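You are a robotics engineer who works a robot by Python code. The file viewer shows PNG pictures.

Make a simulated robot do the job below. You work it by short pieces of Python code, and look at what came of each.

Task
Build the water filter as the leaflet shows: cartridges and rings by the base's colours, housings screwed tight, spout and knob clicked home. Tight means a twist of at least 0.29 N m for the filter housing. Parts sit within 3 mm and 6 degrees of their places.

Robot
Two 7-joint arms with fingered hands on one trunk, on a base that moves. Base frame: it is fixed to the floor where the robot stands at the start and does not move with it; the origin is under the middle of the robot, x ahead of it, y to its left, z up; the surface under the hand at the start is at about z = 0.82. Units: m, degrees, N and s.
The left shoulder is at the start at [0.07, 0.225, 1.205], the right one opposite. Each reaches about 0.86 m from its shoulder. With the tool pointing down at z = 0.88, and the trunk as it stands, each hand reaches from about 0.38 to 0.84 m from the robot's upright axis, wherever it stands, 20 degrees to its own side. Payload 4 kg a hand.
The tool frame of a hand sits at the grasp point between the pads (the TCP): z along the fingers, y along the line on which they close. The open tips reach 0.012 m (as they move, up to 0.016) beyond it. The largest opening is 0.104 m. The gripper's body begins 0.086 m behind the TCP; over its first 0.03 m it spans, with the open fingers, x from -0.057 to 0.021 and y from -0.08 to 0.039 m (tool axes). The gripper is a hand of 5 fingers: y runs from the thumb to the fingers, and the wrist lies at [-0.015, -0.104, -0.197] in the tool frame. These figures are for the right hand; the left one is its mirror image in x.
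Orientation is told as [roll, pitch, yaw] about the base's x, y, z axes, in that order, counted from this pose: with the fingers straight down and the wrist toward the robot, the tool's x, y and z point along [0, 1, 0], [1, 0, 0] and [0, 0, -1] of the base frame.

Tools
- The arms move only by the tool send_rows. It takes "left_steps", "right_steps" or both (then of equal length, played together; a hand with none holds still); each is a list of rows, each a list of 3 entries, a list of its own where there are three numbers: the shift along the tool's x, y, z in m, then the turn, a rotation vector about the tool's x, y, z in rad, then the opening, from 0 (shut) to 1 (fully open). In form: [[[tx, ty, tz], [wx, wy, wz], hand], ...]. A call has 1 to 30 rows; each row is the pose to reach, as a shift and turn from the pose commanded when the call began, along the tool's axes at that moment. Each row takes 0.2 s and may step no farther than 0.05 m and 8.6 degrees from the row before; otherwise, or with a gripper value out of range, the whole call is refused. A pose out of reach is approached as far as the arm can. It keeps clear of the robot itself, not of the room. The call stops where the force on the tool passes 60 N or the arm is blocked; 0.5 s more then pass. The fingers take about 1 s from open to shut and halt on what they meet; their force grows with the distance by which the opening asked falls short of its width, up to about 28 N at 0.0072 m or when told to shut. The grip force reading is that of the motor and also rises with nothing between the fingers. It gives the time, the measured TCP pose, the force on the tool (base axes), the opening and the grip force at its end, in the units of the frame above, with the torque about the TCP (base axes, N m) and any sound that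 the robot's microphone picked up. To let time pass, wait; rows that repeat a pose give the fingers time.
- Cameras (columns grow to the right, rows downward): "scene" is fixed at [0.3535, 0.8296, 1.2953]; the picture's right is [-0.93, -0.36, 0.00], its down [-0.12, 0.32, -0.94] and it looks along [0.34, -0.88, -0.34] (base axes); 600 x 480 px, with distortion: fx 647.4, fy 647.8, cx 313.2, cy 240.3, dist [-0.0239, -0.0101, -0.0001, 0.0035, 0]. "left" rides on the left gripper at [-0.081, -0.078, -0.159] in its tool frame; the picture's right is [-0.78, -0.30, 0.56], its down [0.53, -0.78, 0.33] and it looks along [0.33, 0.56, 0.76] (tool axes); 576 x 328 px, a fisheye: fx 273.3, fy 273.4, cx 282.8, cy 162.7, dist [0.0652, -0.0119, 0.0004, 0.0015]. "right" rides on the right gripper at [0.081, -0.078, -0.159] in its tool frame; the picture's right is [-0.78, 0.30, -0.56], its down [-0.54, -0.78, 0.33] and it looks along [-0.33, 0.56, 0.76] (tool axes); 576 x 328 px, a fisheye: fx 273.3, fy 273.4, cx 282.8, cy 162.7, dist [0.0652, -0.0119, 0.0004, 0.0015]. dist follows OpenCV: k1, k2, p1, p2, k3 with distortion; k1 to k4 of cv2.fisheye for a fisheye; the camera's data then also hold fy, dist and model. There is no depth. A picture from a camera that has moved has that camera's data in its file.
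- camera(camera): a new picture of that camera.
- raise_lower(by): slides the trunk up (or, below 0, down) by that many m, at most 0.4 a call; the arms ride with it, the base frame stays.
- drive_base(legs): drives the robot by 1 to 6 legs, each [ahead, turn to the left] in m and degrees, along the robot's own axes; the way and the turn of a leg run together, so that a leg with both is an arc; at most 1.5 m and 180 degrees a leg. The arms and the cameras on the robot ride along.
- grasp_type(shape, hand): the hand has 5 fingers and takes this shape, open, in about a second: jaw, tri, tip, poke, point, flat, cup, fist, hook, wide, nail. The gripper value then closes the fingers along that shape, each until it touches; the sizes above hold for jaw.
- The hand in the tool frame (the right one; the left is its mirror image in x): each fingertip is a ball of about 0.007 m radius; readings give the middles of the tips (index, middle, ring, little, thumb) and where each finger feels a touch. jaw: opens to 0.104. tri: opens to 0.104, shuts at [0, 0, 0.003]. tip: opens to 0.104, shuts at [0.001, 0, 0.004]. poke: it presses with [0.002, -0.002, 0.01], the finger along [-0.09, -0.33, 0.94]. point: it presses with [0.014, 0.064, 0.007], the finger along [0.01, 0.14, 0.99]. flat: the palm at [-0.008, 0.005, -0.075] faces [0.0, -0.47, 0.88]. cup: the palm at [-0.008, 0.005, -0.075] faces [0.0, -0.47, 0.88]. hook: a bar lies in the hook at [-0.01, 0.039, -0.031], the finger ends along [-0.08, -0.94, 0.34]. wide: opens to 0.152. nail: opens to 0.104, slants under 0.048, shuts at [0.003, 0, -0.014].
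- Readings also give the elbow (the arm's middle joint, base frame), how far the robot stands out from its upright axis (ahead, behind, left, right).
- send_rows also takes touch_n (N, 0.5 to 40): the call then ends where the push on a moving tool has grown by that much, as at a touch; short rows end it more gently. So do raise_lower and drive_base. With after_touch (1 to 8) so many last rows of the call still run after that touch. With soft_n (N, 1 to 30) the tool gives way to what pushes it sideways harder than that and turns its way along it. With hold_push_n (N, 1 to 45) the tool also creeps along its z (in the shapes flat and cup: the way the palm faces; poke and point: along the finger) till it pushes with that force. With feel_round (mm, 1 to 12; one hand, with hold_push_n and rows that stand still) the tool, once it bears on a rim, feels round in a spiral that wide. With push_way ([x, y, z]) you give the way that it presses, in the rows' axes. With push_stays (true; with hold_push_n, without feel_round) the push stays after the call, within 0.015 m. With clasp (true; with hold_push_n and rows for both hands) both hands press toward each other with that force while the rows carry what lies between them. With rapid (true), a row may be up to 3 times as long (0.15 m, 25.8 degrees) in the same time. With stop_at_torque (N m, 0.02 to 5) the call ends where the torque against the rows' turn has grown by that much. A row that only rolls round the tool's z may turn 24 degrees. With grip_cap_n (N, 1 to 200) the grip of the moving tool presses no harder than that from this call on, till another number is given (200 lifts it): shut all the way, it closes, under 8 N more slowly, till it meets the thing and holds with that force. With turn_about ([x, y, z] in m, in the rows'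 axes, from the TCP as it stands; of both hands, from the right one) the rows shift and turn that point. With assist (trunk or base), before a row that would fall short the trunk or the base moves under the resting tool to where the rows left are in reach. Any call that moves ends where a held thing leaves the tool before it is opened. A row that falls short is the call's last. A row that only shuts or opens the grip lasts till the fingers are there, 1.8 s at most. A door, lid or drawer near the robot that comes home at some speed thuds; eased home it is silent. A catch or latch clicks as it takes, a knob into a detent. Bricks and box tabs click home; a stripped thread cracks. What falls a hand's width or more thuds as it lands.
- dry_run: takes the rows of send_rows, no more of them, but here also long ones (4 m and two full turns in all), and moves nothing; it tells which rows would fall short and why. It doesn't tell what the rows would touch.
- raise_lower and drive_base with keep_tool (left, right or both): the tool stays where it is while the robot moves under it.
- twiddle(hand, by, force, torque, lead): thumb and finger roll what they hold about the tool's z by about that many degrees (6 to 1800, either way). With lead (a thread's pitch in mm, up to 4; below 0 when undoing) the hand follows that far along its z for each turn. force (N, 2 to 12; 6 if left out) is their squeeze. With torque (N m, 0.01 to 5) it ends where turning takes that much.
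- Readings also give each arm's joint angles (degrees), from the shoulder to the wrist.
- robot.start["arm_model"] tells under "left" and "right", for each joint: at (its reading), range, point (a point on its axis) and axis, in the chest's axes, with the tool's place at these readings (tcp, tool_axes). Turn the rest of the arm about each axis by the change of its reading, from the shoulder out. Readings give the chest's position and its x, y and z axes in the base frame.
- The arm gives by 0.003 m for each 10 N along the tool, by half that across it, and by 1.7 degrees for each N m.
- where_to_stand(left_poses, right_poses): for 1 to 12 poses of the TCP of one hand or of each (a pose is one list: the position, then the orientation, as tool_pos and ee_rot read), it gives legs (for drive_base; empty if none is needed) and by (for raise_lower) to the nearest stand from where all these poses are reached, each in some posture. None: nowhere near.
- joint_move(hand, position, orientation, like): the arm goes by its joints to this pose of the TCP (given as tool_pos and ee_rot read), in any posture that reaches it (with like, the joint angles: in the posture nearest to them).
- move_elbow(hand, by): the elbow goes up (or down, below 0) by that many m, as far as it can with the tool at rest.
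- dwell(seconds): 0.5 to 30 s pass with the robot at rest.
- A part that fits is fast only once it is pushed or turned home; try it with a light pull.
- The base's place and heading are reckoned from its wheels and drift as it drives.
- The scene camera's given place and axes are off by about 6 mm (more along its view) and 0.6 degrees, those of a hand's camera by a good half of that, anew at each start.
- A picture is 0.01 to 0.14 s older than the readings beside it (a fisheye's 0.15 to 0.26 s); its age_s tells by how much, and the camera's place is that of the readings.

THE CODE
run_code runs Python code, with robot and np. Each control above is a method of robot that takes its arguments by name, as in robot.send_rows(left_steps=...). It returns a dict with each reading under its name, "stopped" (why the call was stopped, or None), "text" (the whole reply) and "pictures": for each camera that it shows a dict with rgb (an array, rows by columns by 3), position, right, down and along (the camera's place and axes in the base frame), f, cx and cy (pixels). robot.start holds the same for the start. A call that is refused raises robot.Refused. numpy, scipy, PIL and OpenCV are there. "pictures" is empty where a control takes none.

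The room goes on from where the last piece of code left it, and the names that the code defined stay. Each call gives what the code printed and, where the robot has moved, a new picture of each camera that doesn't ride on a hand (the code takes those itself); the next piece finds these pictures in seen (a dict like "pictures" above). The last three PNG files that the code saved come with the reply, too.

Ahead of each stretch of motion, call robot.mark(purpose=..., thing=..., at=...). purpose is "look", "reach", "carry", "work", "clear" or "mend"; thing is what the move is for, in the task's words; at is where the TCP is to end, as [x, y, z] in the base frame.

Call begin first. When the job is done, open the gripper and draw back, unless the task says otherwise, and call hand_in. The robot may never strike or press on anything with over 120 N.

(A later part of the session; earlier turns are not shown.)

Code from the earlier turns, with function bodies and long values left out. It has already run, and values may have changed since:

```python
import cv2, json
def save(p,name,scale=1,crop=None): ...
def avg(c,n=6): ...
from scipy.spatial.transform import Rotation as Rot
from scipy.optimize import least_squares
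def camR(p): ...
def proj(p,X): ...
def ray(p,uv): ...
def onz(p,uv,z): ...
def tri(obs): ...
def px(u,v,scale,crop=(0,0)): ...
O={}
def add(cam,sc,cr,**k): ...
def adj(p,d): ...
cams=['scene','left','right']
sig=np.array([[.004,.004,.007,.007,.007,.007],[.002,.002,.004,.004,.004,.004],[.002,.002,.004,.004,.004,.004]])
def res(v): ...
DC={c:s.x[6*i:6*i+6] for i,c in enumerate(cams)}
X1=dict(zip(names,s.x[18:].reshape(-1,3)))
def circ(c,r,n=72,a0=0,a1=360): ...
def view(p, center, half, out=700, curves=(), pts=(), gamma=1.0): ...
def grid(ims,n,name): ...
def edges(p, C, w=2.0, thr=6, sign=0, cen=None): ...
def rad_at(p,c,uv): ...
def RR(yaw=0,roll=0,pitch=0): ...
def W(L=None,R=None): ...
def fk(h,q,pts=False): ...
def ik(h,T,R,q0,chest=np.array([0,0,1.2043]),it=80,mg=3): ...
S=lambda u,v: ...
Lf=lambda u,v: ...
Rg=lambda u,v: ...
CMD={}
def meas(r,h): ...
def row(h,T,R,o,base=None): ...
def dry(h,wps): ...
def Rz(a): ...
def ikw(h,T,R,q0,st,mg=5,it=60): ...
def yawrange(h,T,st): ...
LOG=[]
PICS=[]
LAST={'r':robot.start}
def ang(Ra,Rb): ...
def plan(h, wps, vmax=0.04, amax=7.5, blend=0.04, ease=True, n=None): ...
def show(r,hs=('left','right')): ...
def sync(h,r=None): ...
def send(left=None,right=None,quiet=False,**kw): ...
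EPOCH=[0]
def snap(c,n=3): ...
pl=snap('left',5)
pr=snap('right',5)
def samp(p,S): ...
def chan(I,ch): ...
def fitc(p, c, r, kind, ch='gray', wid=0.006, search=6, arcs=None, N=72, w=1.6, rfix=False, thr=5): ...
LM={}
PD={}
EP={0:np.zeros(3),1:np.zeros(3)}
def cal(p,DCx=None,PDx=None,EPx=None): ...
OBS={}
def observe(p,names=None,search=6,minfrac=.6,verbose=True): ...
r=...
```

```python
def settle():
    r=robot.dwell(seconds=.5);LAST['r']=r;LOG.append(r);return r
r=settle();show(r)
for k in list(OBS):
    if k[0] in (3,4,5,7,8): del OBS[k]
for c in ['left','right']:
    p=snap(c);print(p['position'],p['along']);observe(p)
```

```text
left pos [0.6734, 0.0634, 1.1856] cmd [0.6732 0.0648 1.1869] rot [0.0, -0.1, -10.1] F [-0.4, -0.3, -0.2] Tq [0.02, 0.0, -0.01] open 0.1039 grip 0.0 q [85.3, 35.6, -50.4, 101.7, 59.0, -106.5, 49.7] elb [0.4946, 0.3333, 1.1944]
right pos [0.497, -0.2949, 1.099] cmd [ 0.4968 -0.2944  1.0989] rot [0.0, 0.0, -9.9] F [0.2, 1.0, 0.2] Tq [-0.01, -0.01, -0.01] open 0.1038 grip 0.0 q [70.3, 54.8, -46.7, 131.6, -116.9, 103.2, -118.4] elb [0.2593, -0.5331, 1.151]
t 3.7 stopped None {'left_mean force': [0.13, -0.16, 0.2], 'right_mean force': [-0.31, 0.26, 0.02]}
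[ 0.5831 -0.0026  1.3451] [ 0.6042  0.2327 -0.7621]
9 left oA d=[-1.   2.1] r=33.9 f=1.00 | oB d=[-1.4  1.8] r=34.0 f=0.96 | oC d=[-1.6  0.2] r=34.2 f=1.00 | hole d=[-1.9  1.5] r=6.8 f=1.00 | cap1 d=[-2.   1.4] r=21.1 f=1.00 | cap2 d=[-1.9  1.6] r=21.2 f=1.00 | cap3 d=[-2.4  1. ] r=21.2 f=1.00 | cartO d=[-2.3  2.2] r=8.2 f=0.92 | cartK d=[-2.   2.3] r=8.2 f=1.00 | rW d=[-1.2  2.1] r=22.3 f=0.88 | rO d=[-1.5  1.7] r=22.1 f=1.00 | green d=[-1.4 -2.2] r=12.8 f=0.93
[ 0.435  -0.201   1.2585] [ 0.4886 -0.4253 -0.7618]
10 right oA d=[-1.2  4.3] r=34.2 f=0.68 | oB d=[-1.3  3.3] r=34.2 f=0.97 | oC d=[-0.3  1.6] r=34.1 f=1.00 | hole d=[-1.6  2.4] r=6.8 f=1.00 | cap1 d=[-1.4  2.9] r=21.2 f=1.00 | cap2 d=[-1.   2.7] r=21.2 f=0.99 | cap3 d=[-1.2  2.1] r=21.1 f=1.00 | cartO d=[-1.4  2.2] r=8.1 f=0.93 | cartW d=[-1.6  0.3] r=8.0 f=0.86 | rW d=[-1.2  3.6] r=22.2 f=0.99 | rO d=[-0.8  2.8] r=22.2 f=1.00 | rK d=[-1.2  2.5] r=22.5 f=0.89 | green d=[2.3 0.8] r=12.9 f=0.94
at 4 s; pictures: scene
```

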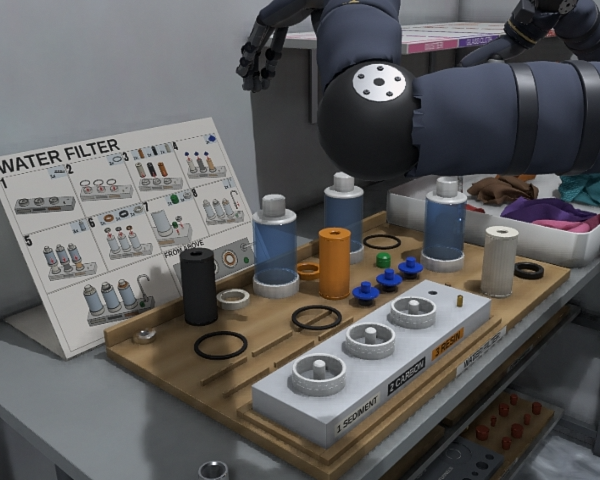

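```python
PT={}
for n,m in [('cFL','cFL'),('cFR','cFR'),('cNR','cNR'),('stem','stem'),('p1','p1T'),('p2','p2T'),('p3','p3T'),('hA','hA'),('hB','hB'),('hC','hC'),('collar','collar'),('cap1','cap1T'),('cap2','cap2T'),('cap3','cap3T')]:
    PT[m]=X1[n].copy()
    for c,uv in O[n].items(): OBS[(cams.index(c),m)]=uv
for k in list(OBS):
    if k[1]=='green' or (PICS[k[0]]['cam']=='scene' and k[1] in LM and k[1] not in('oA','oB','oC','hole')) or k[0]==6: del OBS[k]
for n in ['cartO','cartK','cartW','rW','rO']: OBS[(0,n)]=O[n]['scene']
del LM['green']
ZEQ=[('cFL','cFR'),('cFR','cNR'),('hole','cFR'),('p1','p2'),('p2','p3'),('p1T','p2T'),('p2T','p3T'),('cap1','cap2'),('cap2','cap3'),('cartO','cartK'),('cartO','cartW'),('hA','hB'),('hB','hC'),('oA','oC'),('rW','rO')]
XYEQ=[(a,a+'T') for a in ['p1','p2','p3','cap1','cap2','cap3']]
ZFIX={}
def getX(n): return LM[n]['c'] if n in LM else PT[n]
from scipy.sparse import lil_matrix
def BA(verbose=True):
    global DC
    ns=sorted({k[1] for k in OBS});ids=sorted({k[0] for k in OBS});hid=[i for i in ids if PICS[i]['cam']!='scene']
    ni={n:i for i,n in enumerate(ns)};Xi=np.array([getX(n) for n in ns])
    by={i:[k[1] for k in OBS if k[0]==i] for i in ids};UV={i:np.array([OBS[(i,n)] for n in by[i]]) for i in ids};ix={i:[ni[n] for n in by[i]] for i in ids}
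    sp=np.array([.0007]*3+[.0018]*3)
    v0=np.r_[np.ravel([DC[c] for c in cams]),EP[0],np.ravel([PD.get(i,np.zeros(6)) for i in hid]),Xi.ravel()]
    def un(v):
        D={c:v[6*i:6*i+6] for i,c in enumerate(cams)};E={0:v[18:21],1:np.zeros(3)};P={i:v[21+6*j:27+6*j] for j,i in enumerate(hid)}
        return D,E,P,v[21+6*len(hid):].reshape(-1,3)
    def pic_res(i,D,E,P,X): return ((proj(cal(PICS[i],D,P,E),X[ix[i]])-UV[i])/.3).ravel()
    def pri(v):
        D,E,P,X=un(v);r=[(v[:18]/sig.ravel()),E[0]/[.004,.004,.008]]+[P[i]/sp for i in hid]+[((X-Xi)/.02).ravel()]
        r.append([(X[ni[a],2]-X[ni[b],2])/.0003 for a,b in ZEQ if a in ni and b in ni])
        r+=[(X[ni[a],:2]-X[ni[b],:2])/.0003 for a,b in XYEQ if a in ni and b in ni]
        r.append([(X[ni[a],2]-z)/sg for a,(z,sg) in ZFIX.items() if a in ni])
        return np.concatenate(r)
    v=v0.copy();n=len(v);Jp=np.stack([(pri(v+1e-6*np.eye(n)[k])-pri(v))/1e-6 for k in range(n)],1)
    for it in range(8):
        D,E,P,X=un(v);rp=pri(v);Hs=Jp.T@Jp;g=Jp.T@rp;cost=rp@rp
        for i in ids:
            r0=pic_res(i,D,E,P,X);c=cams.index(PICS[i]['cam']);cols=list(range(6*c,6*c+6))
            if i in hid: j=hid.index(i);cols+=list(range(21+6*j,27+6*j))+([18,19,20] if PICS[i]['epoch']==0 else [])
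            J=np.zeros((len(r0),n))
            for k in cols:
                w=v.copy();w[k]+=1e-6;J[:,k]=(pic_res(i,*un(w))-r0)/1e-6
            for a in range(3):
                X2=X.copy();X2[:,a]+=1e-6;d=(pic_res(i,D,E,P,X2)-r0)/1e-6
                for m,l in enumerate(ix[i]): J[2*m:2*m+2,21+6*len(hid)+3*l+a]=d[2*m:2*m+2]
            wt=1/(1+(r0/2)**2);Hs+=J.T@(J*wt[:,None]);g+=J.T@(r0*wt);cost+=(r0*r0*wt).sum()
        v=v-np.linalg.solve(Hs,g)
    D,E,P,X=un(v);DC=D;EP.update(E);PD.update(P);sd=np.sqrt(np.diag(np.linalg.inv(Hs)))
    for nm,x in zip(ns,X):
        if nm in LM: LM[nm]['c']=x.copy()
        else: PT[nm]=x.copy()
    if verbose:
        print('cost',round(cost,1),'nobs',2*len(OBS),'EP',EP[0]*1000)
        for j,c in enumerate(cams): print(c,(DC[c]*1000).round(1),'sd',(sd[6*j:6*j+6]*1000).round(1))
        for i in hid[-4:]: print('pic',i,(P[i]*1000).round(1))
        bad=[(i,by[i][m],e.round(1).tolist()) for i in ids for m,e in enumerate(pic_res(i,D,E,P,X).reshape(-1,2)*.3) if np.abs(e).max()>.8];print('bad',bad)
        S=sd[21+6*len(hid):].reshape(-1,3)
        print(' '.join(f"{nm}{X[i].round(4).tolist()}" for i,nm in enumerate(ns)),'sd p2',S[ni['p2']]*1000)
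BA()
for i in [1,2,9,10]: observe(PICS[i],search=2)
BA()
```

```text
cost 51.8 nobs 182 EP [-1.5747  0.8922  0.9527]
scene [  0.2   4.9  -0.7 -12.9  -5.8   3. ] sd [2.6 2.3 4.5 1.8 2.4 1.6]
left [ 1.  -1.4 -2.6 -6.3  0.2  2.2] sd [1.5 1.5 2.  2.5 2.2 2.4]
right [-0.6 -1.  -2.  -3.9  4.5  0.7] sd [1.6 1.5 2.  2.5 2.6 2.3]
pic 1 [-0.  -0.2  0.2  0.4  0.7  0. ]
pic 2 [-0.   0.2  0.2 -0.4  0.3 -0.1]
pic 9 [ 0.1 -0.  -0.1  0.5  0.4  0.5]
pic 10 [ 0.  -0.1 -0.1 -0.6 -0.1 -0.9]
bad [(0, 'rO', [-0.8, -0.5])]
cFL[0.648, 0.2778, 0.8803] cFR[0.5285, -0.0799, 0.8804] cNR[0.4256, -0.0452, 0.8803] cap1[0.6139, -0.0454, 0.86] cap1T[0.614, -0.0454, 0.8745] cap2[0.5933, -0.1068, 0.86] cap2T[0.5933, -0.1068, 0.8741] cap3[0.5728, -0.1682, 0.86] cap3T[0.5729, -0.1681, 0.8745] cartK[0.8268, 0.0923, 0.9453] cartO[0.6707, -0.0606, 0.9452] cartW[0.4289, -0.1591, 0.9452] collar[0.8678, 0.1764, 0.8514] hA[0.7649, -0.0425, 0.997] hB[0.7071, -0.2117, 0.997] hC[0.5334, -0.2432, 0.9969] hole[0.5086, -0.0363, 0.8805] oA[0.7596, 0.1537, 0.8428] oB[0.6606, 0.044, 0.851] oC[0.6626, -0.31, 0.8428] p1[0.5795, 0.2436, 0.9019] p1T[0.5794, 0.2436, 0.9066] p2[0.548, 0.1497, 0.9019] p2T[0.548, 0.1497, 0.9066] p3[0.5164, 0.056, 0.9019] p3T[0.5164, 0.0561, 0.9066] rK[0.3859, -0.2536, 0.8458] rO[0.7392, -0.1161, 0.8525] rW[0.8076, 0.0276, 0.8525] stem[0.4643, -0.0056, 0.8964] sd p2 [1.6993 1.8072 2.7557]
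1 left oA d=[ 0.3 -0. ] r=33.8 f=1.00 | oB d=[ 0.2 -0. ] r=33.9 f=1.00 | oC d=[-0.2 -0.5] r=34.0 f=0.65 | p1 d=[ 0.2 -0. ] r=28.4 f=0.96 | p2 d=[-0.1 -0.1] r=28.2 f=1.00 | p3 d=[-0.  -0.1] r=28.2 f=1.00 | hole d=[-0.1 -0. ] r=6.6 f=1.00 | cap1 d=[-0.2 -0.1] r=21.2 f=1.00 | cap2 d=[-0.1  0.1] r=21.3 f=0.99 | cap3 d=[-0.2  0. ] r=21.1 f=1.00 | cartO d=[-0.4  0.5] r=8.1 f=1.00 | cartK d=[-0.2  0. ] r=8.0 f=0.97 | rW d=[ 0.4 -0. ] r=22.2 f=1.00 | rO d=[ 0.4 -0.3] r=22.1 f=0.81
2 right oA d=[-0.3 -0.1] r=33.8 f=1.00 | oB d=[-0.  0.] r=34.0 f=0.97 | oC d=[ 0.2 -0. ] r=34.0 f=1.00 | hole d=[-0.   0.1] r=6.8 f=1.00 | cap1 d=[0.1 0. ] r=21.0 f=1.00 | cap2 d=[ 0.1 -0. ] r=21.0 f=1.00 | cap3 d=[ 0.1 -0.1] r=20.9 f=1.00 | cartO d=[ 0.2 -0.2] r=8.2 f=1.00 | rW d=[-0.2  0.2] r=22.1 f=0.88 | rO d=[0.1 0.1] r=22.0 f=0.99
9 left oA d=[ 0.3 -0.1] r=33.9 f=1.00 | oB d=[ 0.1 -0.1] r=33.9 f=0.96 | oC d=[-0.2 -0.1] r=34.0 f=1.00 | hole d=[-0.  -0.2] r=6.8 f=1.00 | cap1 d=[-0.  -0.2] r=21.0 f=0.99 | cap2 d=[-0.1  0.1] r=21.1 f=1.00 | cap3 d=[-0.1 -0. ] r=21.1 f=1.00 | cartO d=[-0.3  0.4] r=8.2 f=0.89 | cartK d=[-0.2  0.1] r=8.2 f=1.00 | rW d=[0.4 0.1] r=22.2 f=0.88 | rO d=[0.1 0. ] r=22.1 f=1.00
10 right oA d=[-0.2  0.1] r=34.0 f=0.68 | oB d=[-0.1  0.2] r=34.0 f=0.97 | oC d=[0.2 0.2] r=34.0 f=1.00 | hole d=[0.  0.2] r=6.8 f=1.00 | cap1 d=[-0.1  0.1] r=21.1 f=1.00 | cap2 d=[0. 0.] r=21.0 f=1.00 | cap3 d=[ 0.  -0.1] r=21.0 f=1.00 | cartO d=[-0.  -0.4] r=8.1 f=0.93 | cartW d=[-0. -0.] r=7.9 f=0.86 | rW d=[ 0.1 -0. ] r=22.0 f=0.99 | rO d=[ 0.2 -0.1] r=22.1 f=1.00 | rK d=[-0.  0.] r=22.5 f=0.89
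cost 51.1 nobs 182 EP [-1.5405  0.9567  0.8363]
scene [  0.5   4.5  -0.3 -12.9  -5.6   3. ] sd [2.6 2.3 4.5 1.8 2.4 1.6]
left [ 0.9 -1.2 -2.9 -6.5  0.2  2.2] sd [1.5 1.5 2.  2.5 2.2 2.4]
right [-0.7 -1.  -2.5 -3.9  4.3  0.8] sd [1.6 1.5 2.  2.5 2.6 2.3]
pic 1 [-0.  -0.2  0.2  0.4  0.7  0. ]
pic 2 [-0.   0.2  0.2 -0.4  0.3 -0.1]
pic 9 [ 0.1 -0.  -0.1  0.5  0.5  0.5]
pic 10 [ 0.  -0.1 -0.1 -0.6 -0.1 -0.9]
bad [(0, 'rO', [-0.8, -0.5])]
cFL[0.6476, 0.2777, 0.8809] cFR[0.5282, -0.0796, 0.8811] cNR[0.4253, -0.0449, 0.881] cap1[0.6135, -0.0452, 0.8607] cap1T[0.6135, -0.0452, 0.8752] cap2[0.5929, -0.1065, 0.8607] cap2T[0.5929, -0.1065, 0.8747] cap3[0.5724, -0.1678, 0.8607] cap3T[0.5725, -0.1677, 0.8752] cartK[0.8262, 0.0923, 0.9459] cartO[0.6702, -0.0604, 0.9458] cartW[0.4286, -0.1588, 0.9458] collar[0.8672, 0.1764, 0.8521] hA[0.7643, -0.0423, 0.9976] hB[0.7065, -0.2113, 0.9975] hC[0.5331, -0.2427, 0.9975] hole[0.5083, -0.036, 0.8811] oA[0.759, 0.1537, 0.8436] oB[0.6601, 0.0442, 0.8517] oC[0.6621, -0.3095, 0.8436] p1[0.5792, 0.2436, 0.9026] p1T[0.5791, 0.2436, 0.9073] p2[0.5477, 0.1497, 0.9026] p2T[0.5477, 0.1498, 0.9073] p3[0.5161, 0.0562, 0.9026] p3T[0.5161, 0.0563, 0.9073] rK[0.3857, -0.2533, 0.8458] rO[0.7386, -0.1158, 0.8532] rW[0.807, 0.0278, 0.8533] stem[0.464, -0.0054, 0.8971] sd p2 [1.6989 1.8068 2.7542]
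at 4 s; pictures: none, as the robot has not moved
```

```python
d=PT['cFR']-PT['cFL'];YT=np.degrees(np.arctan2(d[1],d[0]))+90;print('tray yaw',YT)
Vv=Rz(YT)[:,0];Uu=-Rz(YT)[:,1]
def vu(X): X=np.asarray(X);return np.stack([X@Vv,X@Uu,X[...,2]],-1)
def xyz(v,u,z): return v*Vv+u*Uu+np.array([0,0,z])
def RP(psi,roll=0,pitch=0): return Rz(YT+psi)@RR(0,roll,pitch)
def topview(p,vc,uc,z,half,out=700,curves=()):
    g=(np.arange(out)-(out-1)/2)/(out/2)*half
    G=xyz(vc,uc,z)+g[None,:,None]*Uu-g[:,None,None]*Vv
    uv=proj(p,G.reshape(-1,3)).reshape(out,out,2).astype(np.float32)
    im=cv2.remap(p['rgb'],uv[...,0],uv[...,1],cv2.INTER_CUBIC)
    for C in curves:
        for q in vu(C): cv2.circle(im,(int(round(((q[1]-uc)/half*out/2+(out-1)/2)*8)),int(round((-(q[0]-vc)/half*out/2+(out-1)/2)*8))),8,(255,0,0),-1,cv2.LINE_AA,3)
    return im
for n in list(LM)+list(PT): print(n,vu(getX(n)),end='; ')
c=vu(LM['oB']['c'])
grid([topview(cal(PICS[i]),c[0],c[1],.8487,.07,700) for i in (9,2)],2,'a.png')
grid([topview(cal(PICS[i]),.62,-.15,.8406,.36,900) for i in (9,10)],2,'b.png')
q=cal(PICS[10]);s0=cal(PICS[0]);q2=cal(PICS[2])
save(PICS[10],'c.png',8,(180,150,320,260))
```

```text
tray yaw -18.47951764871226
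oA [ 0.6712 -0.3864  0.8436]; oB [ 0.6121 -0.2511  0.8517]; oC [0.726  0.0837 0.8436]; p1 [ 0.4721 -0.4146  0.9026]; p2 [ 0.472  -0.3156  0.9026]; p3 [ 0.4717 -0.2169  0.9026]; hole [ 0.4935 -0.127   0.8811]; cap1 [ 0.5962 -0.1516  0.8607]; cap2 [ 0.596  -0.0869  0.8607]; cap3 [ 0.5961 -0.0223  0.8607]; cartO [ 0.6548 -0.1552  0.9458]; cartW [0.4569 0.0148 0.9458]; cartK [ 0.7543 -0.3495  0.9459]; rW [ 0.7566 -0.2822  0.8533]; rO [ 0.7372 -0.1243  0.8532]; rK [0.446  0.118  0.8458]; cFL [ 0.5262 -0.4687  0.8809]; cFR [ 0.5262 -0.0919  0.8811]; cNR [ 0.4176 -0.0922  0.881 ]; stem [ 0.4418 -0.142   0.8971]; p1T [ 0.472  -0.4146  0.9073]; p2T [ 0.472  -0.3156  0.9073]; p3T [ 0.4717 -0.2169  0.9073]; hA [ 0.7383 -0.2022  0.9976]; hB [ 0.7371 -0.0235  0.9975]; hC [0.5825 0.0612 0.9975]; collar [ 0.7665 -0.4422  0.8521]; cap1T [ 0.5962 -0.1516  0.8752]; cap2T [ 0.5961 -0.0869  0.8747]; cap3T [ 0.5961 -0.0224  0.8752];
at 4 s; pictures: a.png, b.png, c.png
```

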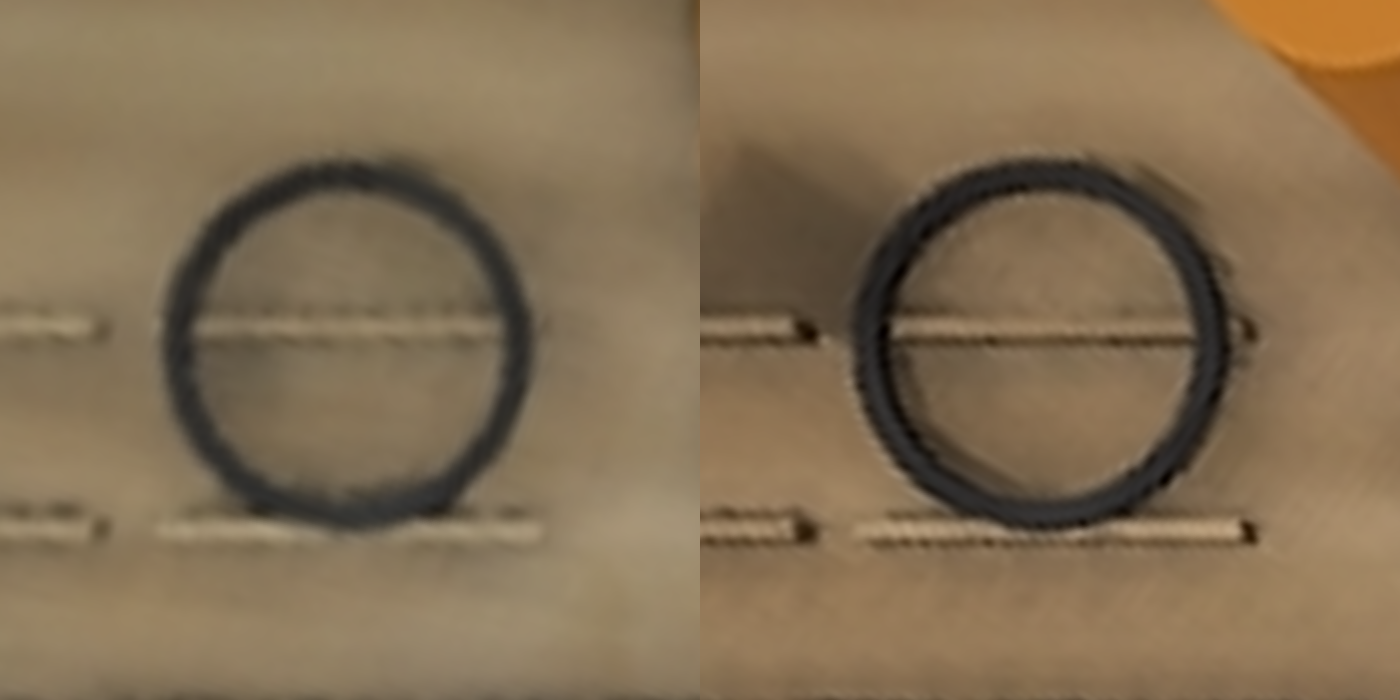

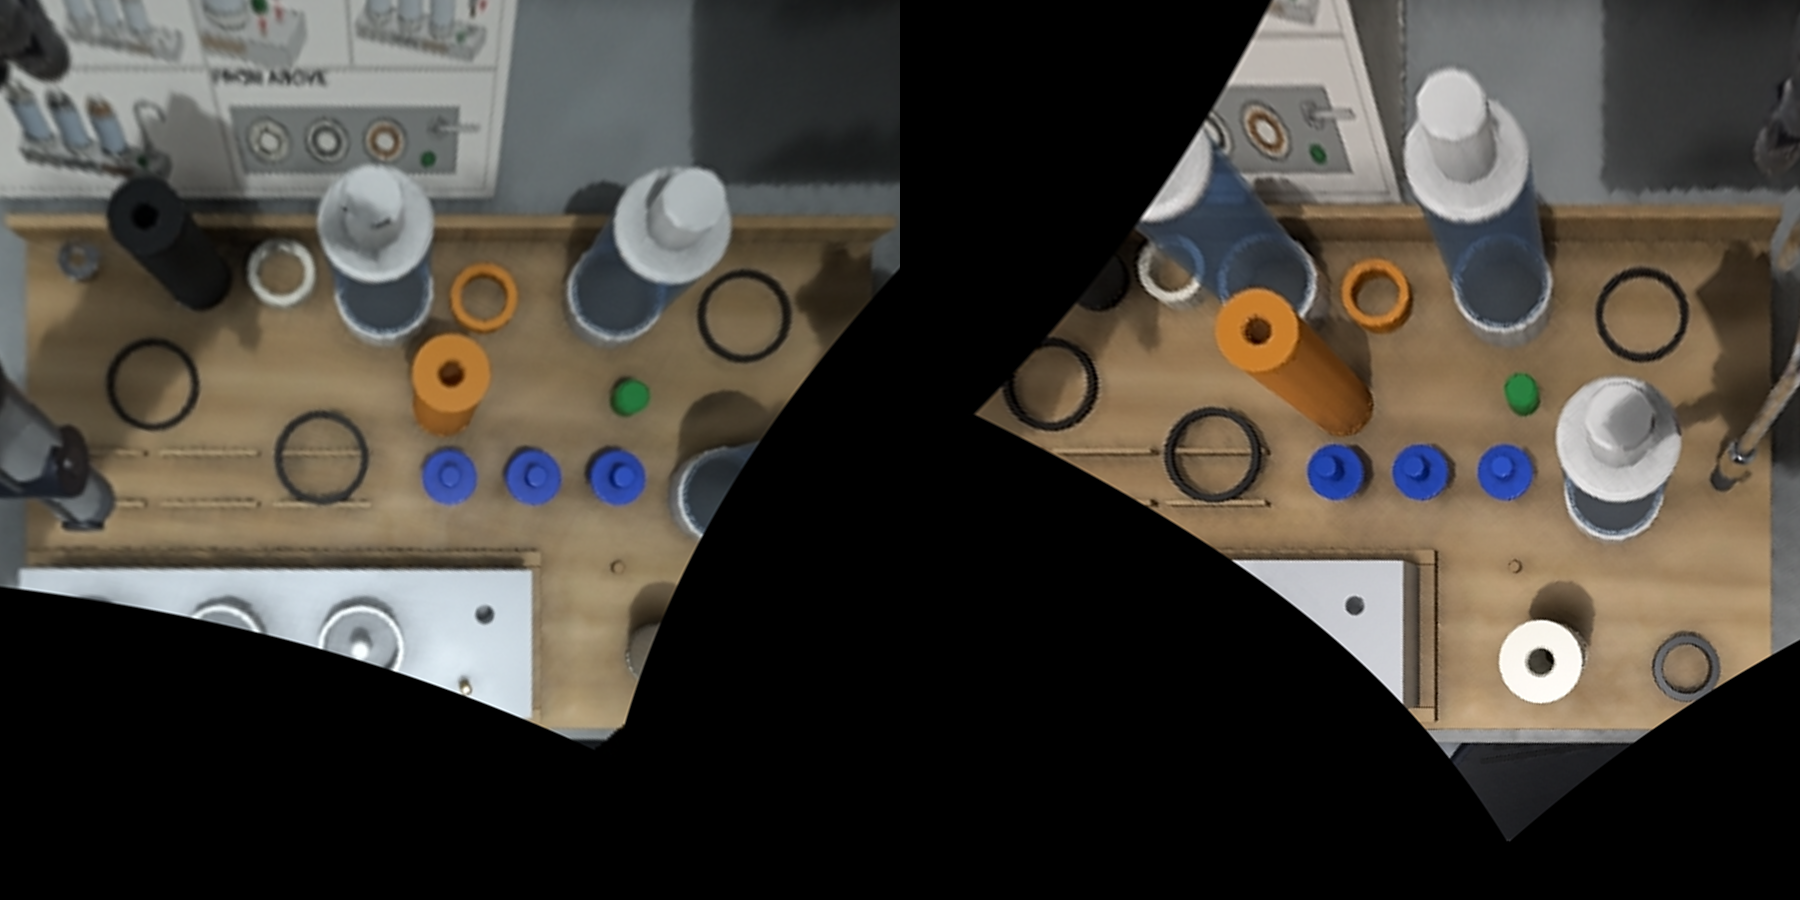

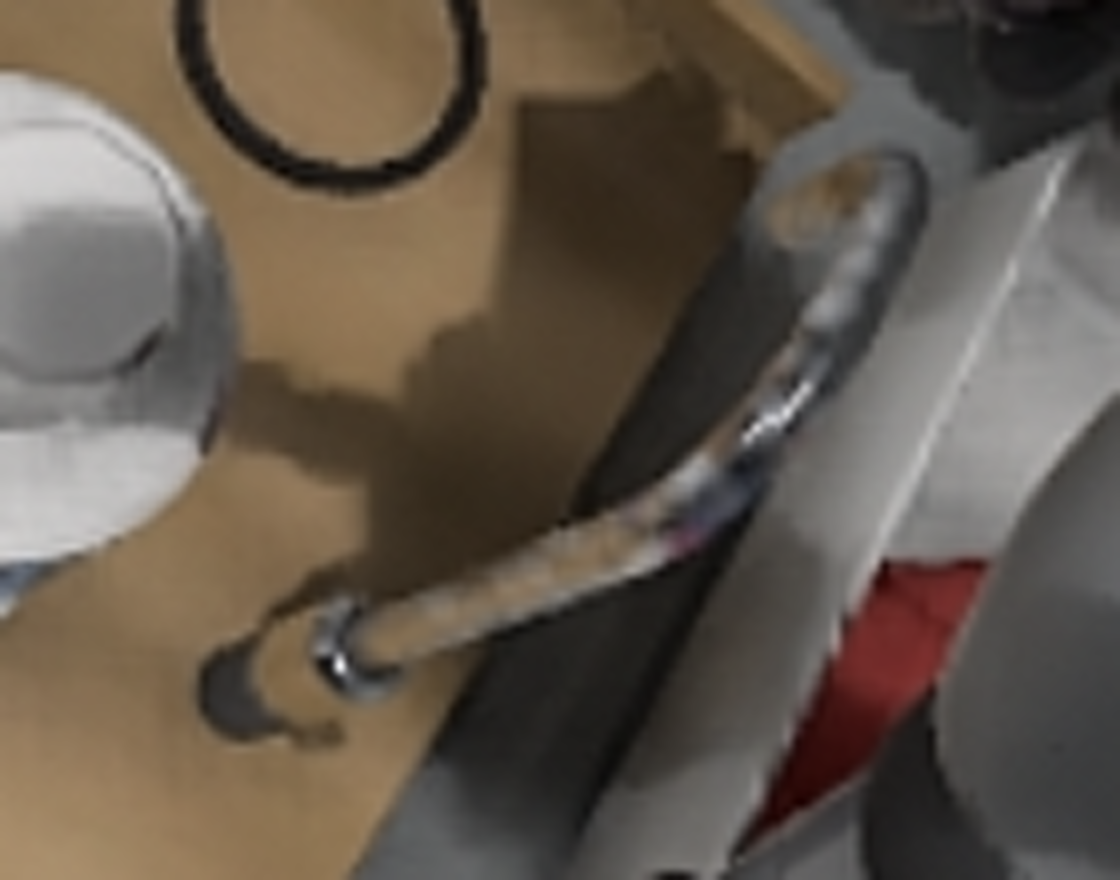

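```python
ZT=LM['oA']['c'][2]-.003
def handS(h,o):
    t=o*.104/2+.007;m=max(t+.004,.028);S=[]
    for x,z0 in [(.006,.003),(-.011,.004),(-.028,0),(-.043,-.015)]:
        tt=t if x>-.02 or SHAPE[h]=='jaw' else .06;mm=m if x>-.02 or SHAPE[h]=='jaw' else .064
        if x<-.02 and SHAPE[h] in('tip','nail'): tt=.02;mm=.04;z0=-.035
        S+=[(x,tt,z0,.0075),(x,(tt+mm)/2,(z0-.035)/2,.009),(x,mm,-.035,.010),(x,(mm+.04)/2,-.055,.012),(x,.04,-.075,.014)]
    S+=[(0,-t,.002,.0075),(0,-t-.003,-.015,.01),(0,-max(t+.003,.03),-.035,.013),(0,-max(t-.005,.04),-.06,.016),(0,-.045,-.085,.02)]
    S+=[(x,y,z,.022) for x in(-.035,0) for y,z in[(.015,-.092),(-.015,-.105)]]
    S+=[(-.015,-.055,-.13,.043),(-.015,-.08,-.165,.045),(-.015,-.104,-.197,.05),(.083,-.082,-.165,.028),(.045,-.075,-.155,.022)]
    S=np.array(S)
    if h=='left': S[:,0]*=-1
    return S
SHAPE={'left':'jaw','right':'jaw'}
OB={}
def setcyl(n,c,r,z0,z1): OB[n]=('c',np.array(c[:2]),r,z0,z1)
def sethous(n,c,z0): setcyl(n,c,.0375,z0,z0+.131);setcyl(n+'k',c,.019,z0,z0+.157)
for n in ['cartO','cartK','cartW']: setcyl(n,getX(n),.025,ZT,ZT+.105)
for n in ['hA','hB','hC']: sethous(n,getX(n),ZT)
for n in ['cap1','cap2','cap3']: setcyl(n,getX(n),.021,ZT,ZT+.035)
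for n in ['p1','p2','p3']: setcyl(n,getX(n),.03,.88,.907)
for n in ['rW','rO','rK']: setcyl(n,getX(n),.026,ZT,ZT+.012)
PT['green']=X1['green']+[-.002,.002,.002]
setcyl('green',PT['green'],.012,ZT,ZT+.023);setcyl('collar',PT['collar'],.015,ZT,ZT+.012);setcyl('stem',PT['stem'],.004,.88,.898)
OB['base']=('b',[.4176,-.469,ZT],[.5262,-.092,.881]);OB['wall']=('b',[.787,-.49,ZT],[.80,.19,ZT+.029])
OB['shelf']=('b',[.65,.028,1.195],[1.03,.9,1.222]);OB['tub']=('b',[.39,.23,.82],[.84,.8,.9]);OB['spout']=('b',[.585,.14,ZT],[.605,.16,1.0]);OB['spout2']=('b',[.585,.14,.975],[.685,.16,1.03])
def dists(P,r,skip=()):
    out={};W=vu(P)
    for n,o in OB.items():
        if n in skip: continue
        if o[0]=='c':
            a=np.linalg.norm(P[:,:2]-o[1],axis=1)-o[2];b=np.maximum(P[:,2]-o[4],o[3]-P[:,2]);d=np.hypot(np.maximum(a,0),np.maximum(b,0))+np.minimum(np.maximum(a,b),0)
        else:
            q=np.maximum(np.array(o[1])-W,W-np.array(o[2]));d=np.linalg.norm(np.maximum(q,0),axis=1)+np.minimum(q.max(1),0)
        out[n]=((d-r).min(),int((d-r).argmin()))
    d=(.826+(np.clip(W[:,2],.82,1.09)-.825)*.6-W[:,0])*.857;d=np.where(W[:,1]<-.06,np.hypot(d,np.maximum(W[:,2]-1.09,0)),1)-r;out['leaflet']=(d.min(),int(d.argmin()))
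    return out
def check(h,poses,skip=(),held=None,n=4,other=True):
    best={}
    oh='right' if h=='left' else 'left';So=handS(oh,CMD[oh][2]);Po=CMD[oh][0]+So[:,:3]@CMD[oh][1].T
    for i,(T,R,o) in enumerate(poses):
        S=handS(h,o)
        if held is not None: S=np.vstack([S,held])
        P=T+S[:,:3]@R.T;D=dists(P,S[:,3],skip)
        if other: dd=np.linalg.norm(P[:,None]-Po[None],axis=2)-S[:,3][:,None]-So[:,3][None];D['otherhand']=(dd.min(),int(dd.min(1).argmin()))
        for k,(d,j) in D.items():
            if d<best.get(k,(9,))[0]: best[k]=(d,i,j)
    print('clearance',[(k,round(v[0]*1000),f'row{v[1]}',f's{v[2]}') for k,v in sorted(best.items(),key=lambda x:x[1][0])[:n]])
def dryp(h,poses):
    if len(poses)>30: poses=[poses[int(i)] for i in np.linspace(0,len(poses)-1,30)]
    t=robot.dry_run(**{h+'_steps':[row(h,*p) for p in poses]})['text'];print('dry:',t.split('\n')[0]);return 'every row' in t
def shape(h,s):
    r=robot.grasp_type(shape=s,hand=h);LAST['r']=r;SHAPE[h]=s;CMD[h][2]=1.0;print(h,s,r[h+'_fingertips'],r[h+'_opening'],r[h+'_tool_pos']);return r
sync('left');sync('right')
c=LM['oB']['c'];R=RP(0)
T=np.r_[c[:2],.895]-R@[.0015,0,0]
robot.mark(purpose='reach',thing='O-ring on the rails',at=T.tolist())
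shape('left','tri')
pp=plan('left',[([T[0],T[1],1.03],R,.88),(T,R,.88)]);check('left',pp)
if dryp('left',pp):
    send(left=pp);r=settle();show(r,['left']);print(r['left_fingertips'])
    p=snap('left');observe(p);save(p,'l.png',2.5)
```

```text
left tri [[-0.0095, 0.0577, 0.0028], [0.0085, 0.0586, 0.0036], [0.0248, -0.0066, -0.0524], [0.0359, -0.0097, -0.0568], [-0.0002, -0.0593, 0.0028]] 0.1018 [0.6737, 0.0635, 1.186]
clearance [('base', 28, 'row8', 's20'), ('hA', 33, 'row7', 's2'), ('p3', 51, 'row8', 's21'), ('cartO', 52, 'row8', 's3')]
dry: every row is in reach
left pos [0.6576, 0.0438, 0.8947] cmd [0.6597 0.0427 0.895 ] rot [0.1, 0.3, -18.2] F [0.1, -0.1, 0.6] Tq [-0.02, -0.01, -0.02] open 0.0904 grip 0.0 q [55.5, 42.8, -66.7, 108.6, 37.0, -73.3, 53.9] elb [0.4377, 0.3733, 1.0647]
t 6.9 stopped None {"left joints allow a turn about the tool's z of": [200.0, -130.0]}
left pos [0.6575, 0.0438, 0.8948] cmd [0.6597 0.0427 0.895 ] rot [0.1, 0.3, -18.2] F [0.1, 0.1, 0.6] Tq [-0.01, -0.01, -0.02] open 0.0904 grip 0.0 q [55.5, 42.8, -66.7, 108.7, 37.0, -73.3, 53.9] elb [0.4377, 0.3733, 1.0647]
t 7.4 stopped None {'left_mean force': [0.19, -0.24, -0.23], 'right_mean force': [-0.73, -0.04, -0.54]}
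[[-0.0088, 0.0516, 0.0036], [0.0096, 0.0533, 0.0032], [0.0254, -0.0077, -0.0555], [0.0365, -0.0092, -0.0622], [0.0005, -0.0531, 0.0033]]
11 left oB d=[-0.3 -1.1] r=33.4 f=0.97 | hole d=[1.5 0. ] r=6.7 f=1.00 | cap1 d=[0.1 0.1] r=20.7 f=0.96 | cap2 d=[0.3 0.6] r=20.8 f=0.94 | cap3 d=[-0.1  1.3] r=21.1 f=0.62 | cartO d=[-2.6  1.5] r=7.7 f=0.89 | cartK d=[-5.3 -3.3] r=8.2 f=0.68 | rW d=[-1.5 -1.4] r=21.5 f=0.61
at 7 s; pictures: scene, l.png
```

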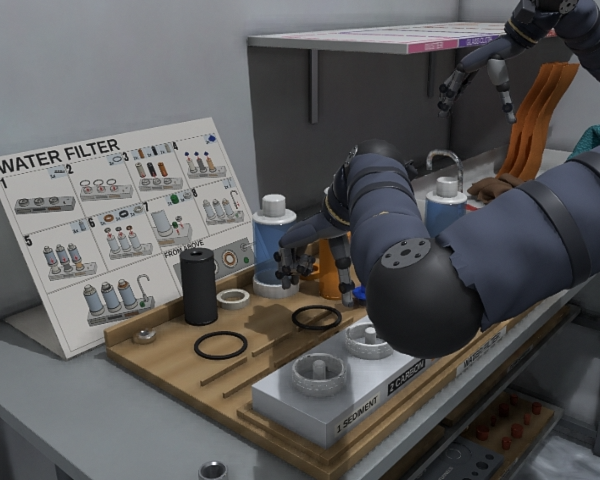

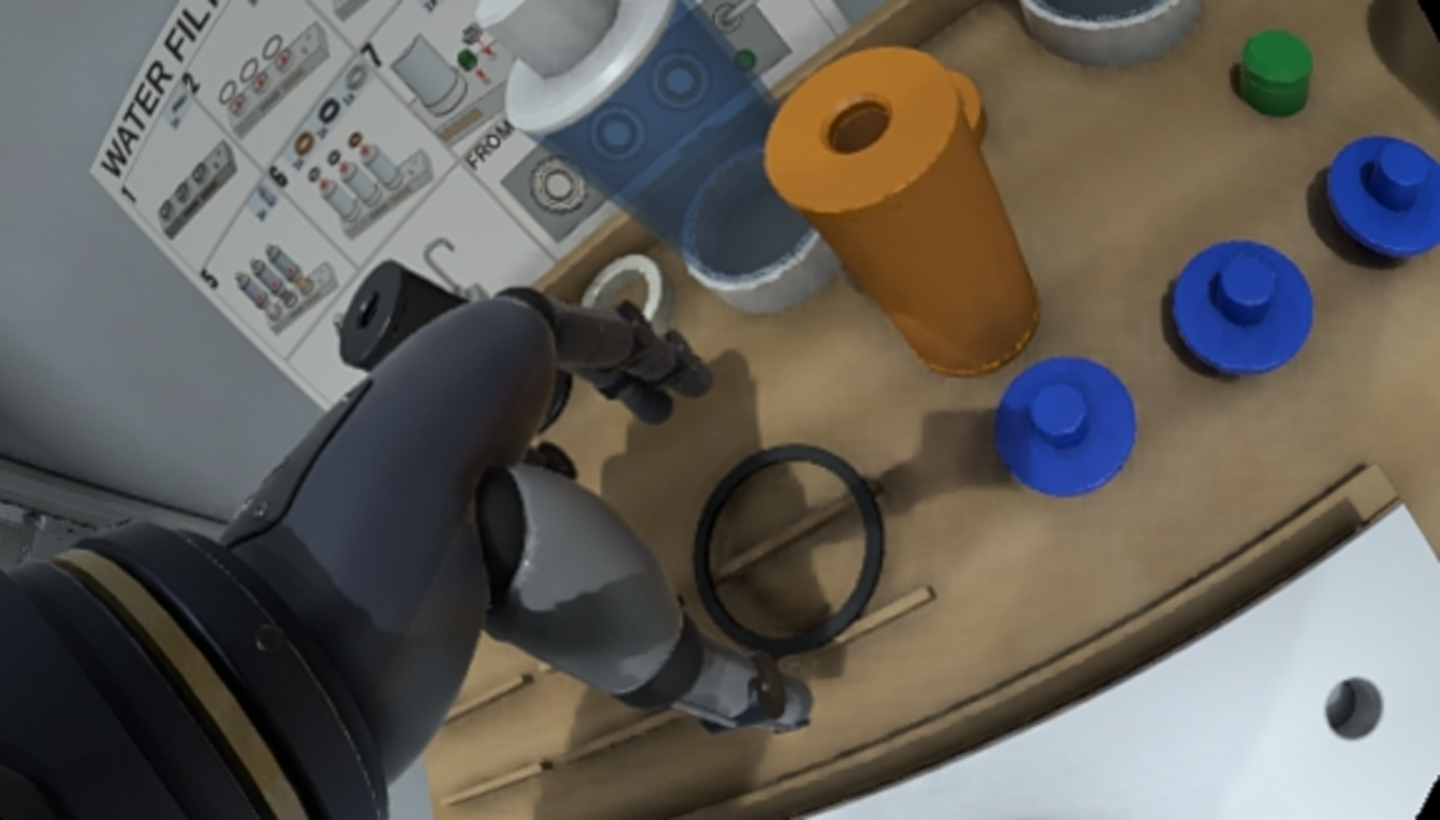

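```python
p=PICS[11]
for n in ['cartK','rW','cap3']: OBS.pop((11,n),None)
BA();observe(p,['oB','hole','cap1','cap2','cartO'],search=2);BA()
ps=snap('scene');pr=snap('right')
def tips(h,r=None,pic=None):
    r=r or LAST['r'];T,R=meas(r,h)
    if pic is not None and pic['id'] in PD:
        d=PD[pic['id']];T=T+d[:3];R=Rot.from_rotvec(d[3:]).as_matrix()@R
    return T+np.array(r[h+'_fingertips'])@R.T
def ball(p,X,r=.007):
    d=X-p['position'];d/=np.linalg.norm(d);a=np.cross(d,[0,0,1]);a/=np.linalg.norm(a);b=np.cross(d,a);t=np.linspace(0,2*np.pi,24)
    return X+r*(np.cos(t)[:,None]*a+np.sin(t)[:,None]*b)
tp=tips('left',pic=p);ims=[]
for q in [cal(p),cal(ps)]:
    for k in [0,4]: ims.append(view(q,tp[k],.03,600,[ball(q,tp[j]) for j in (0,1,4)],gamma=.6))
grid(ims,2,'a.png');save(pr,'r.png',2.5)
```

```text
cost 58.9 nobs 192 EP [-1.5642  1.2045  1.1116]
scene [ -0.1   5.7  -5.8 -12.9  -6.1   3.1] sd [2.5 2.2 3.  1.8 2.4 1.5]
left [ 0.2 -1.4 -4.1 -6.3 -0.2  2. ] sd [1.4 1.4 1.9 2.3 2.  2.2]
right [ 0.1 -0.2 -2.6 -3.3  5.2  0.8] sd [1.5 1.5 2.  2.4 2.5 2.3]
pic 2 [-0.   0.2  0.2 -0.3  0.2 -0.1]
pic 9 [ 0.4 -0.1 -0.3  0.2 -0.1  0.7]
pic 10 [-0.  -0.1 -0.1 -0.6 -0.2 -0.7]
pic 11 [-0.2  0.1  0.5  0.2  0.3 -0.1]
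bad [(0, 'rO', [-0.8, -0.6])]
cFL[0.6484, 0.2796, 0.8789] cFR[0.5283, -0.0802, 0.879] cNR[0.4248, -0.0453, 0.879] cap1[0.6142, -0.0456, 0.8589] cap1T[0.6142, -0.0455, 0.8731] cap2[0.5934, -0.1073, 0.8589] cap2T[0.5934, -0.1073, 0.8726] cap3[0.5728, -0.1689, 0.8589] cap3T[0.5729, -0.1688, 0.8731] cartK[0.8284, 0.093, 0.9442] cartO[0.6712, -0.0605, 0.944] cartW[0.4282, -0.1598, 0.944] collar[0.8695, 0.1777, 0.8499] hA[0.766, -0.0425, 0.9964] hB[0.7078, -0.2126, 0.9963] hC[0.5332, -0.2443, 0.9962] hole[0.5083, -0.0364, 0.8791] oA[0.7606, 0.1547, 0.8413] oB[0.6612, 0.0444, 0.8495] oC[0.6632, -0.3116, 0.8413] p1[0.5795, 0.2452, 0.9008] p1T[0.5794, 0.2452, 0.9054] p2[0.5478, 0.1507, 0.9008] p2T[0.5479, 0.1507, 0.9054] p3[0.5161, 0.0565, 0.9008] p3T[0.5161, 0.0565, 0.9054] rK[0.3853, -0.2546, 0.846] rO[0.7402, -0.1166, 0.8511] rW[0.809, 0.0281, 0.8511] stem[0.4637, -0.0055, 0.8951] sd p2 [1.6204 1.5676 2.4837]
11 left oB d=[ 0.2 -0. ] r=34.1 f=0.97 | hole d=[-0. -0.] r=6.9 f=1.00 | cap1 d=[ 0.1 -0. ] r=21.1 f=0.97 | cap2 d=[-0. -0.] r=21.2 f=0.96 | cartO d=[-0.3  0.2] r=7.9 f=0.88
cost 58.1 nobs 192 EP [-1.5898  1.1859  1.1518]
scene [ -0.3   6.1  -6.  -13.   -6.2   3.1] sd [2.5 2.2 3.  1.8 2.4 1.5]
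left [ 0.3 -1.4 -3.6 -6.2 -0.2  1.9] sd [1.4 1.4 1.9 2.3 2.  2.2]
right [ 0.  -0.2 -2.1 -3.3  5.2  0.7] sd [1.5 1.5 2.  2.4 2.5 2.3]
pic 2 [ 0.   0.2  0.2 -0.3  0.2 -0.1]
pic 9 [ 0.4 -0.1 -0.3  0.2 -0.1  0.7]
pic 10 [-0.  -0.1 -0.1 -0.7 -0.2 -0.7]
pic 11 [-0.2  0.1  0.5  0.2  0.3 -0.1]
bad [(0, 'rO', [-0.8, -0.6])]
cFL[0.6487, 0.2797, 0.8783] cFR[0.5286, -0.0803, 0.8784] cNR[0.425, -0.0454, 0.8783] cap1[0.6145, -0.0456, 0.8582] cap1T[0.6146, -0.0456, 0.8724] cap2[0.5937, -0.1074, 0.8582] cap2T[0.5937, -0.1074, 0.872] cap3[0.5731, -0.169, 0.8582] cap3T[0.5732, -0.169, 0.8725] cartK[0.8288, 0.0931, 0.9436] cartO[0.6715, -0.0606, 0.9434] cartW[0.4284, -0.16, 0.9434] collar[0.8699, 0.1778, 0.8493] hA[0.7664, -0.0426, 0.9958] hB[0.7082, -0.2128, 0.9957] hC[0.5335, -0.2445, 0.9956] hole[0.5085, -0.0364, 0.8785] oA[0.761, 0.1548, 0.8406] oB[0.6616, 0.0444, 0.8489] oC[0.6636, -0.3118, 0.8406] p1[0.5797, 0.2452, 0.9001] p1T[0.5797, 0.2453, 0.9048] p2[0.5481, 0.1507, 0.9001] p2T[0.5481, 0.1507, 0.9048] p3[0.5163, 0.0565, 0.9001] p3T[0.5163, 0.0565, 0.9048] rK[0.3856, -0.2547, 0.846] rO[0.7406, -0.1167, 0.8504] rW[0.8094, 0.028, 0.8504] stem[0.4639, -0.0056, 0.8945] sd p2 [1.6205 1.5676 2.4841]
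at 7 s; pictures: a.png, r.png
```

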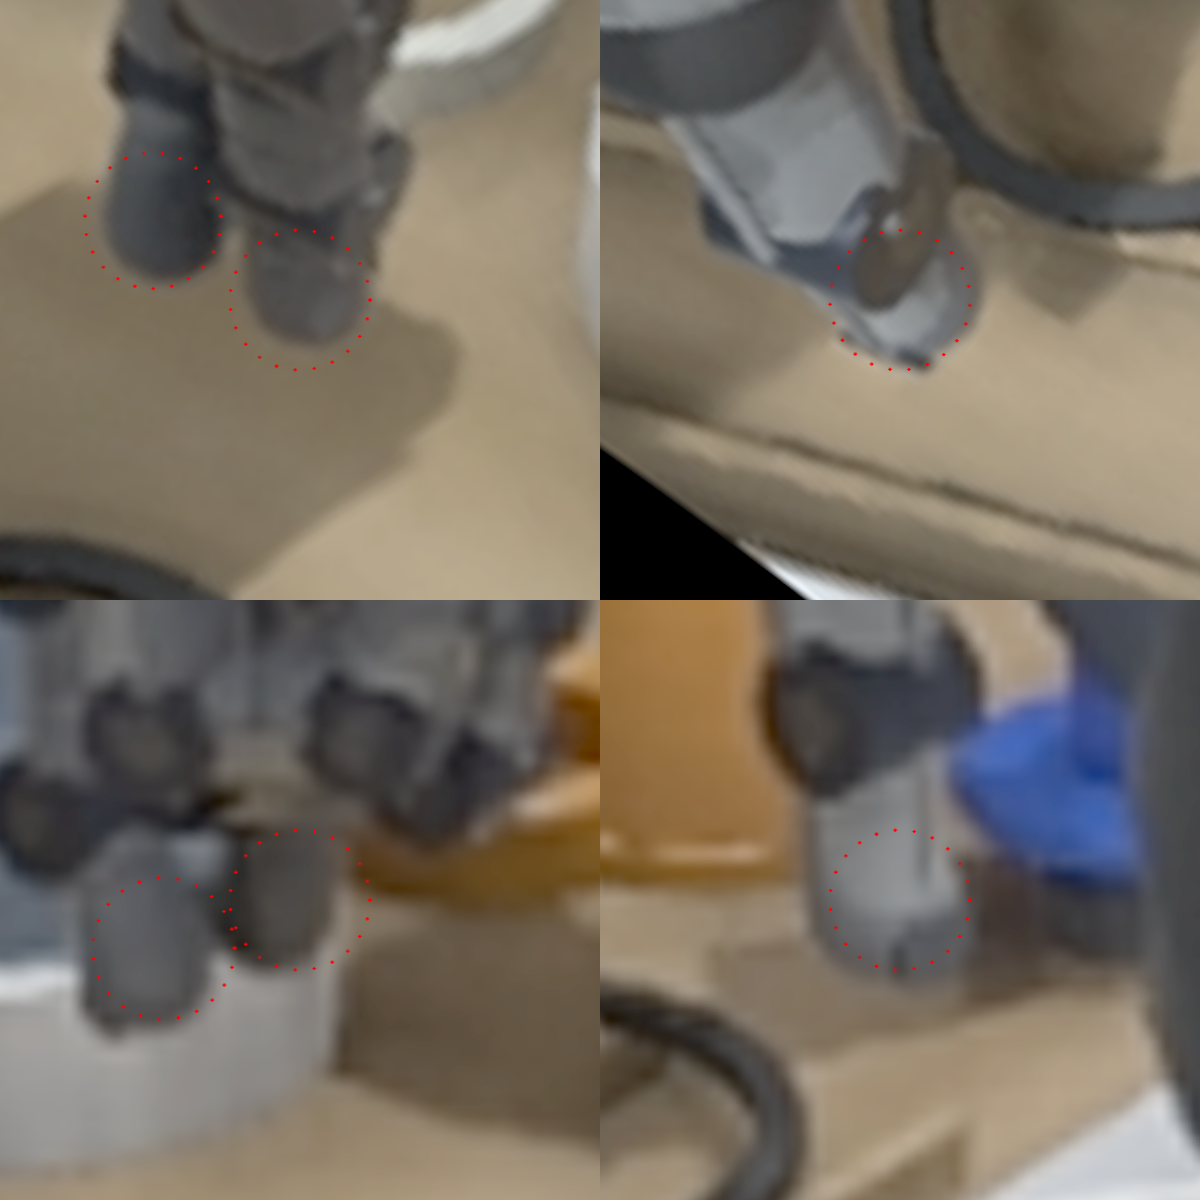

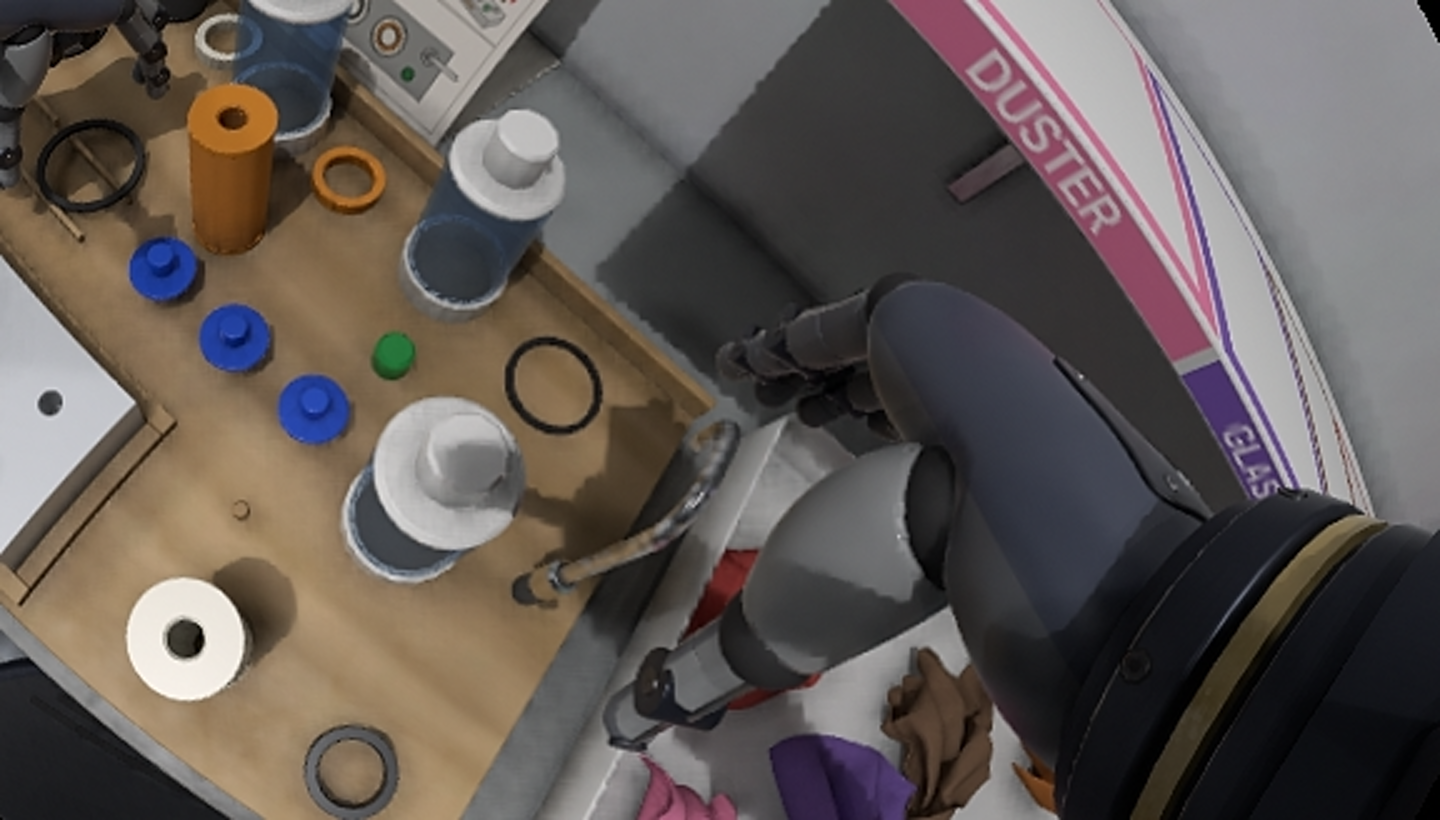

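```python
def truepose(p):
    T,R=meas(p['r'],p['cam']);d=PD.get(p['id'],np.zeros(6));return T+d[:3],Rot.from_rotvec(d[3:]).as_matrix()@R
def resync(p):
    h=p['cam'];T,R=truepose(p);print('resync',h,((T-CMD[h][0])*1000).round(1),np.degrees(Rot.from_matrix(R@CMD[h][1].T).as_rotvec()).round(2));CMD[h][0]=T;CMD[h][1]=R
def grip(h,o=0,cap=None,n=1,**kw):
    if cap: kw['grip_cap_n']=cap
    r=send(**{h:[(CMD[h][0],CMD[h][1],o)]*n},**kw);print('tips',r[h+'_fingertips']);return r
def extras(r):
    for l in r['text'].split('\n'):
        if any(w in l for w in('touch','sound','click','heard','feel')): print('  >',l)
print(LAST['r']['right_tool_pos'],LAST['r']['chest position'],LAST['r']['robot x, y, heading'])
resync(PICS[11])
c=LM['oB']['c'];R=RP(0);T=c+[0,0,.0055]-R@[.0004,.001,0]
send(left=plan('left',[(T,R,.86)],vmax=.02))
r=grip('left',0,cap=8);extras(r)
p=snap('left');save(p,'l.png',4,(220,110,420,328))
```

```text
[0.4991, -0.2953, 1.099] [0.0831, -0.0073, 1.2054] [0.0816, -0.0066, -10.0]
resync left [-2.4  1.2  0.3] [0.2  0.27 0.27]
left pos [0.6634, 0.0428, 0.8541] cmd [0.6605 0.0443 0.8544] rot [-0.2, 0.0, -18.8] F [-1.0, -0.2, 0.4] Tq [-0.02, -0.01, -0.02] open 0.0889 grip 0.1 q [51.6, 41.8, -68.0, 104.5, 33.1, -67.5, 53.5] elb [0.4296, 0.3681, 1.0489]
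t 8.6 stopped None {"left joints allow a turn about the tool's z of": [200.0, -130.0]}
left pos [0.6635, 0.0431, 0.854] cmd [0.6605 0.0443 0.8544] rot [-0.1, 0.1, -18.7] F [0.1, 0.3, -0.1] Tq [0.01, -0.02, 0.0] open 0.0679 grip 5.2 q [51.6, 41.8, -68.0, 104.5, 33.1, -67.5, 53.5] elb [0.4296, 0.3681, 1.0489]
t 10.1 stopped None {'left_mean force': [-0.08, -0.13, 0.31], 'left_touch': [None, [0.007, 0.0278, 0.0037], None, None, [0.0003, -0.0436, 0.0029]], 'right_mean force': [-0.03, 0.09, 0.13], "left joints allow a turn about the tool's z of": [200.0, -130.0]}
tips [[-0.0096, 0.0349, 0.0039], [0.0096, 0.0342, 0.0039], [0.0254, -0.0077, -0.0555], [0.0365, -0.0092, -0.0622], [0.0002, -0.05, 0.0028]]
  > left_touch: [-, [0.007, 0.0278, 0.0037], -, -, [0.0003, -0.0436, 0.0029]]
at 10 s; pictures: scene, l.png
```

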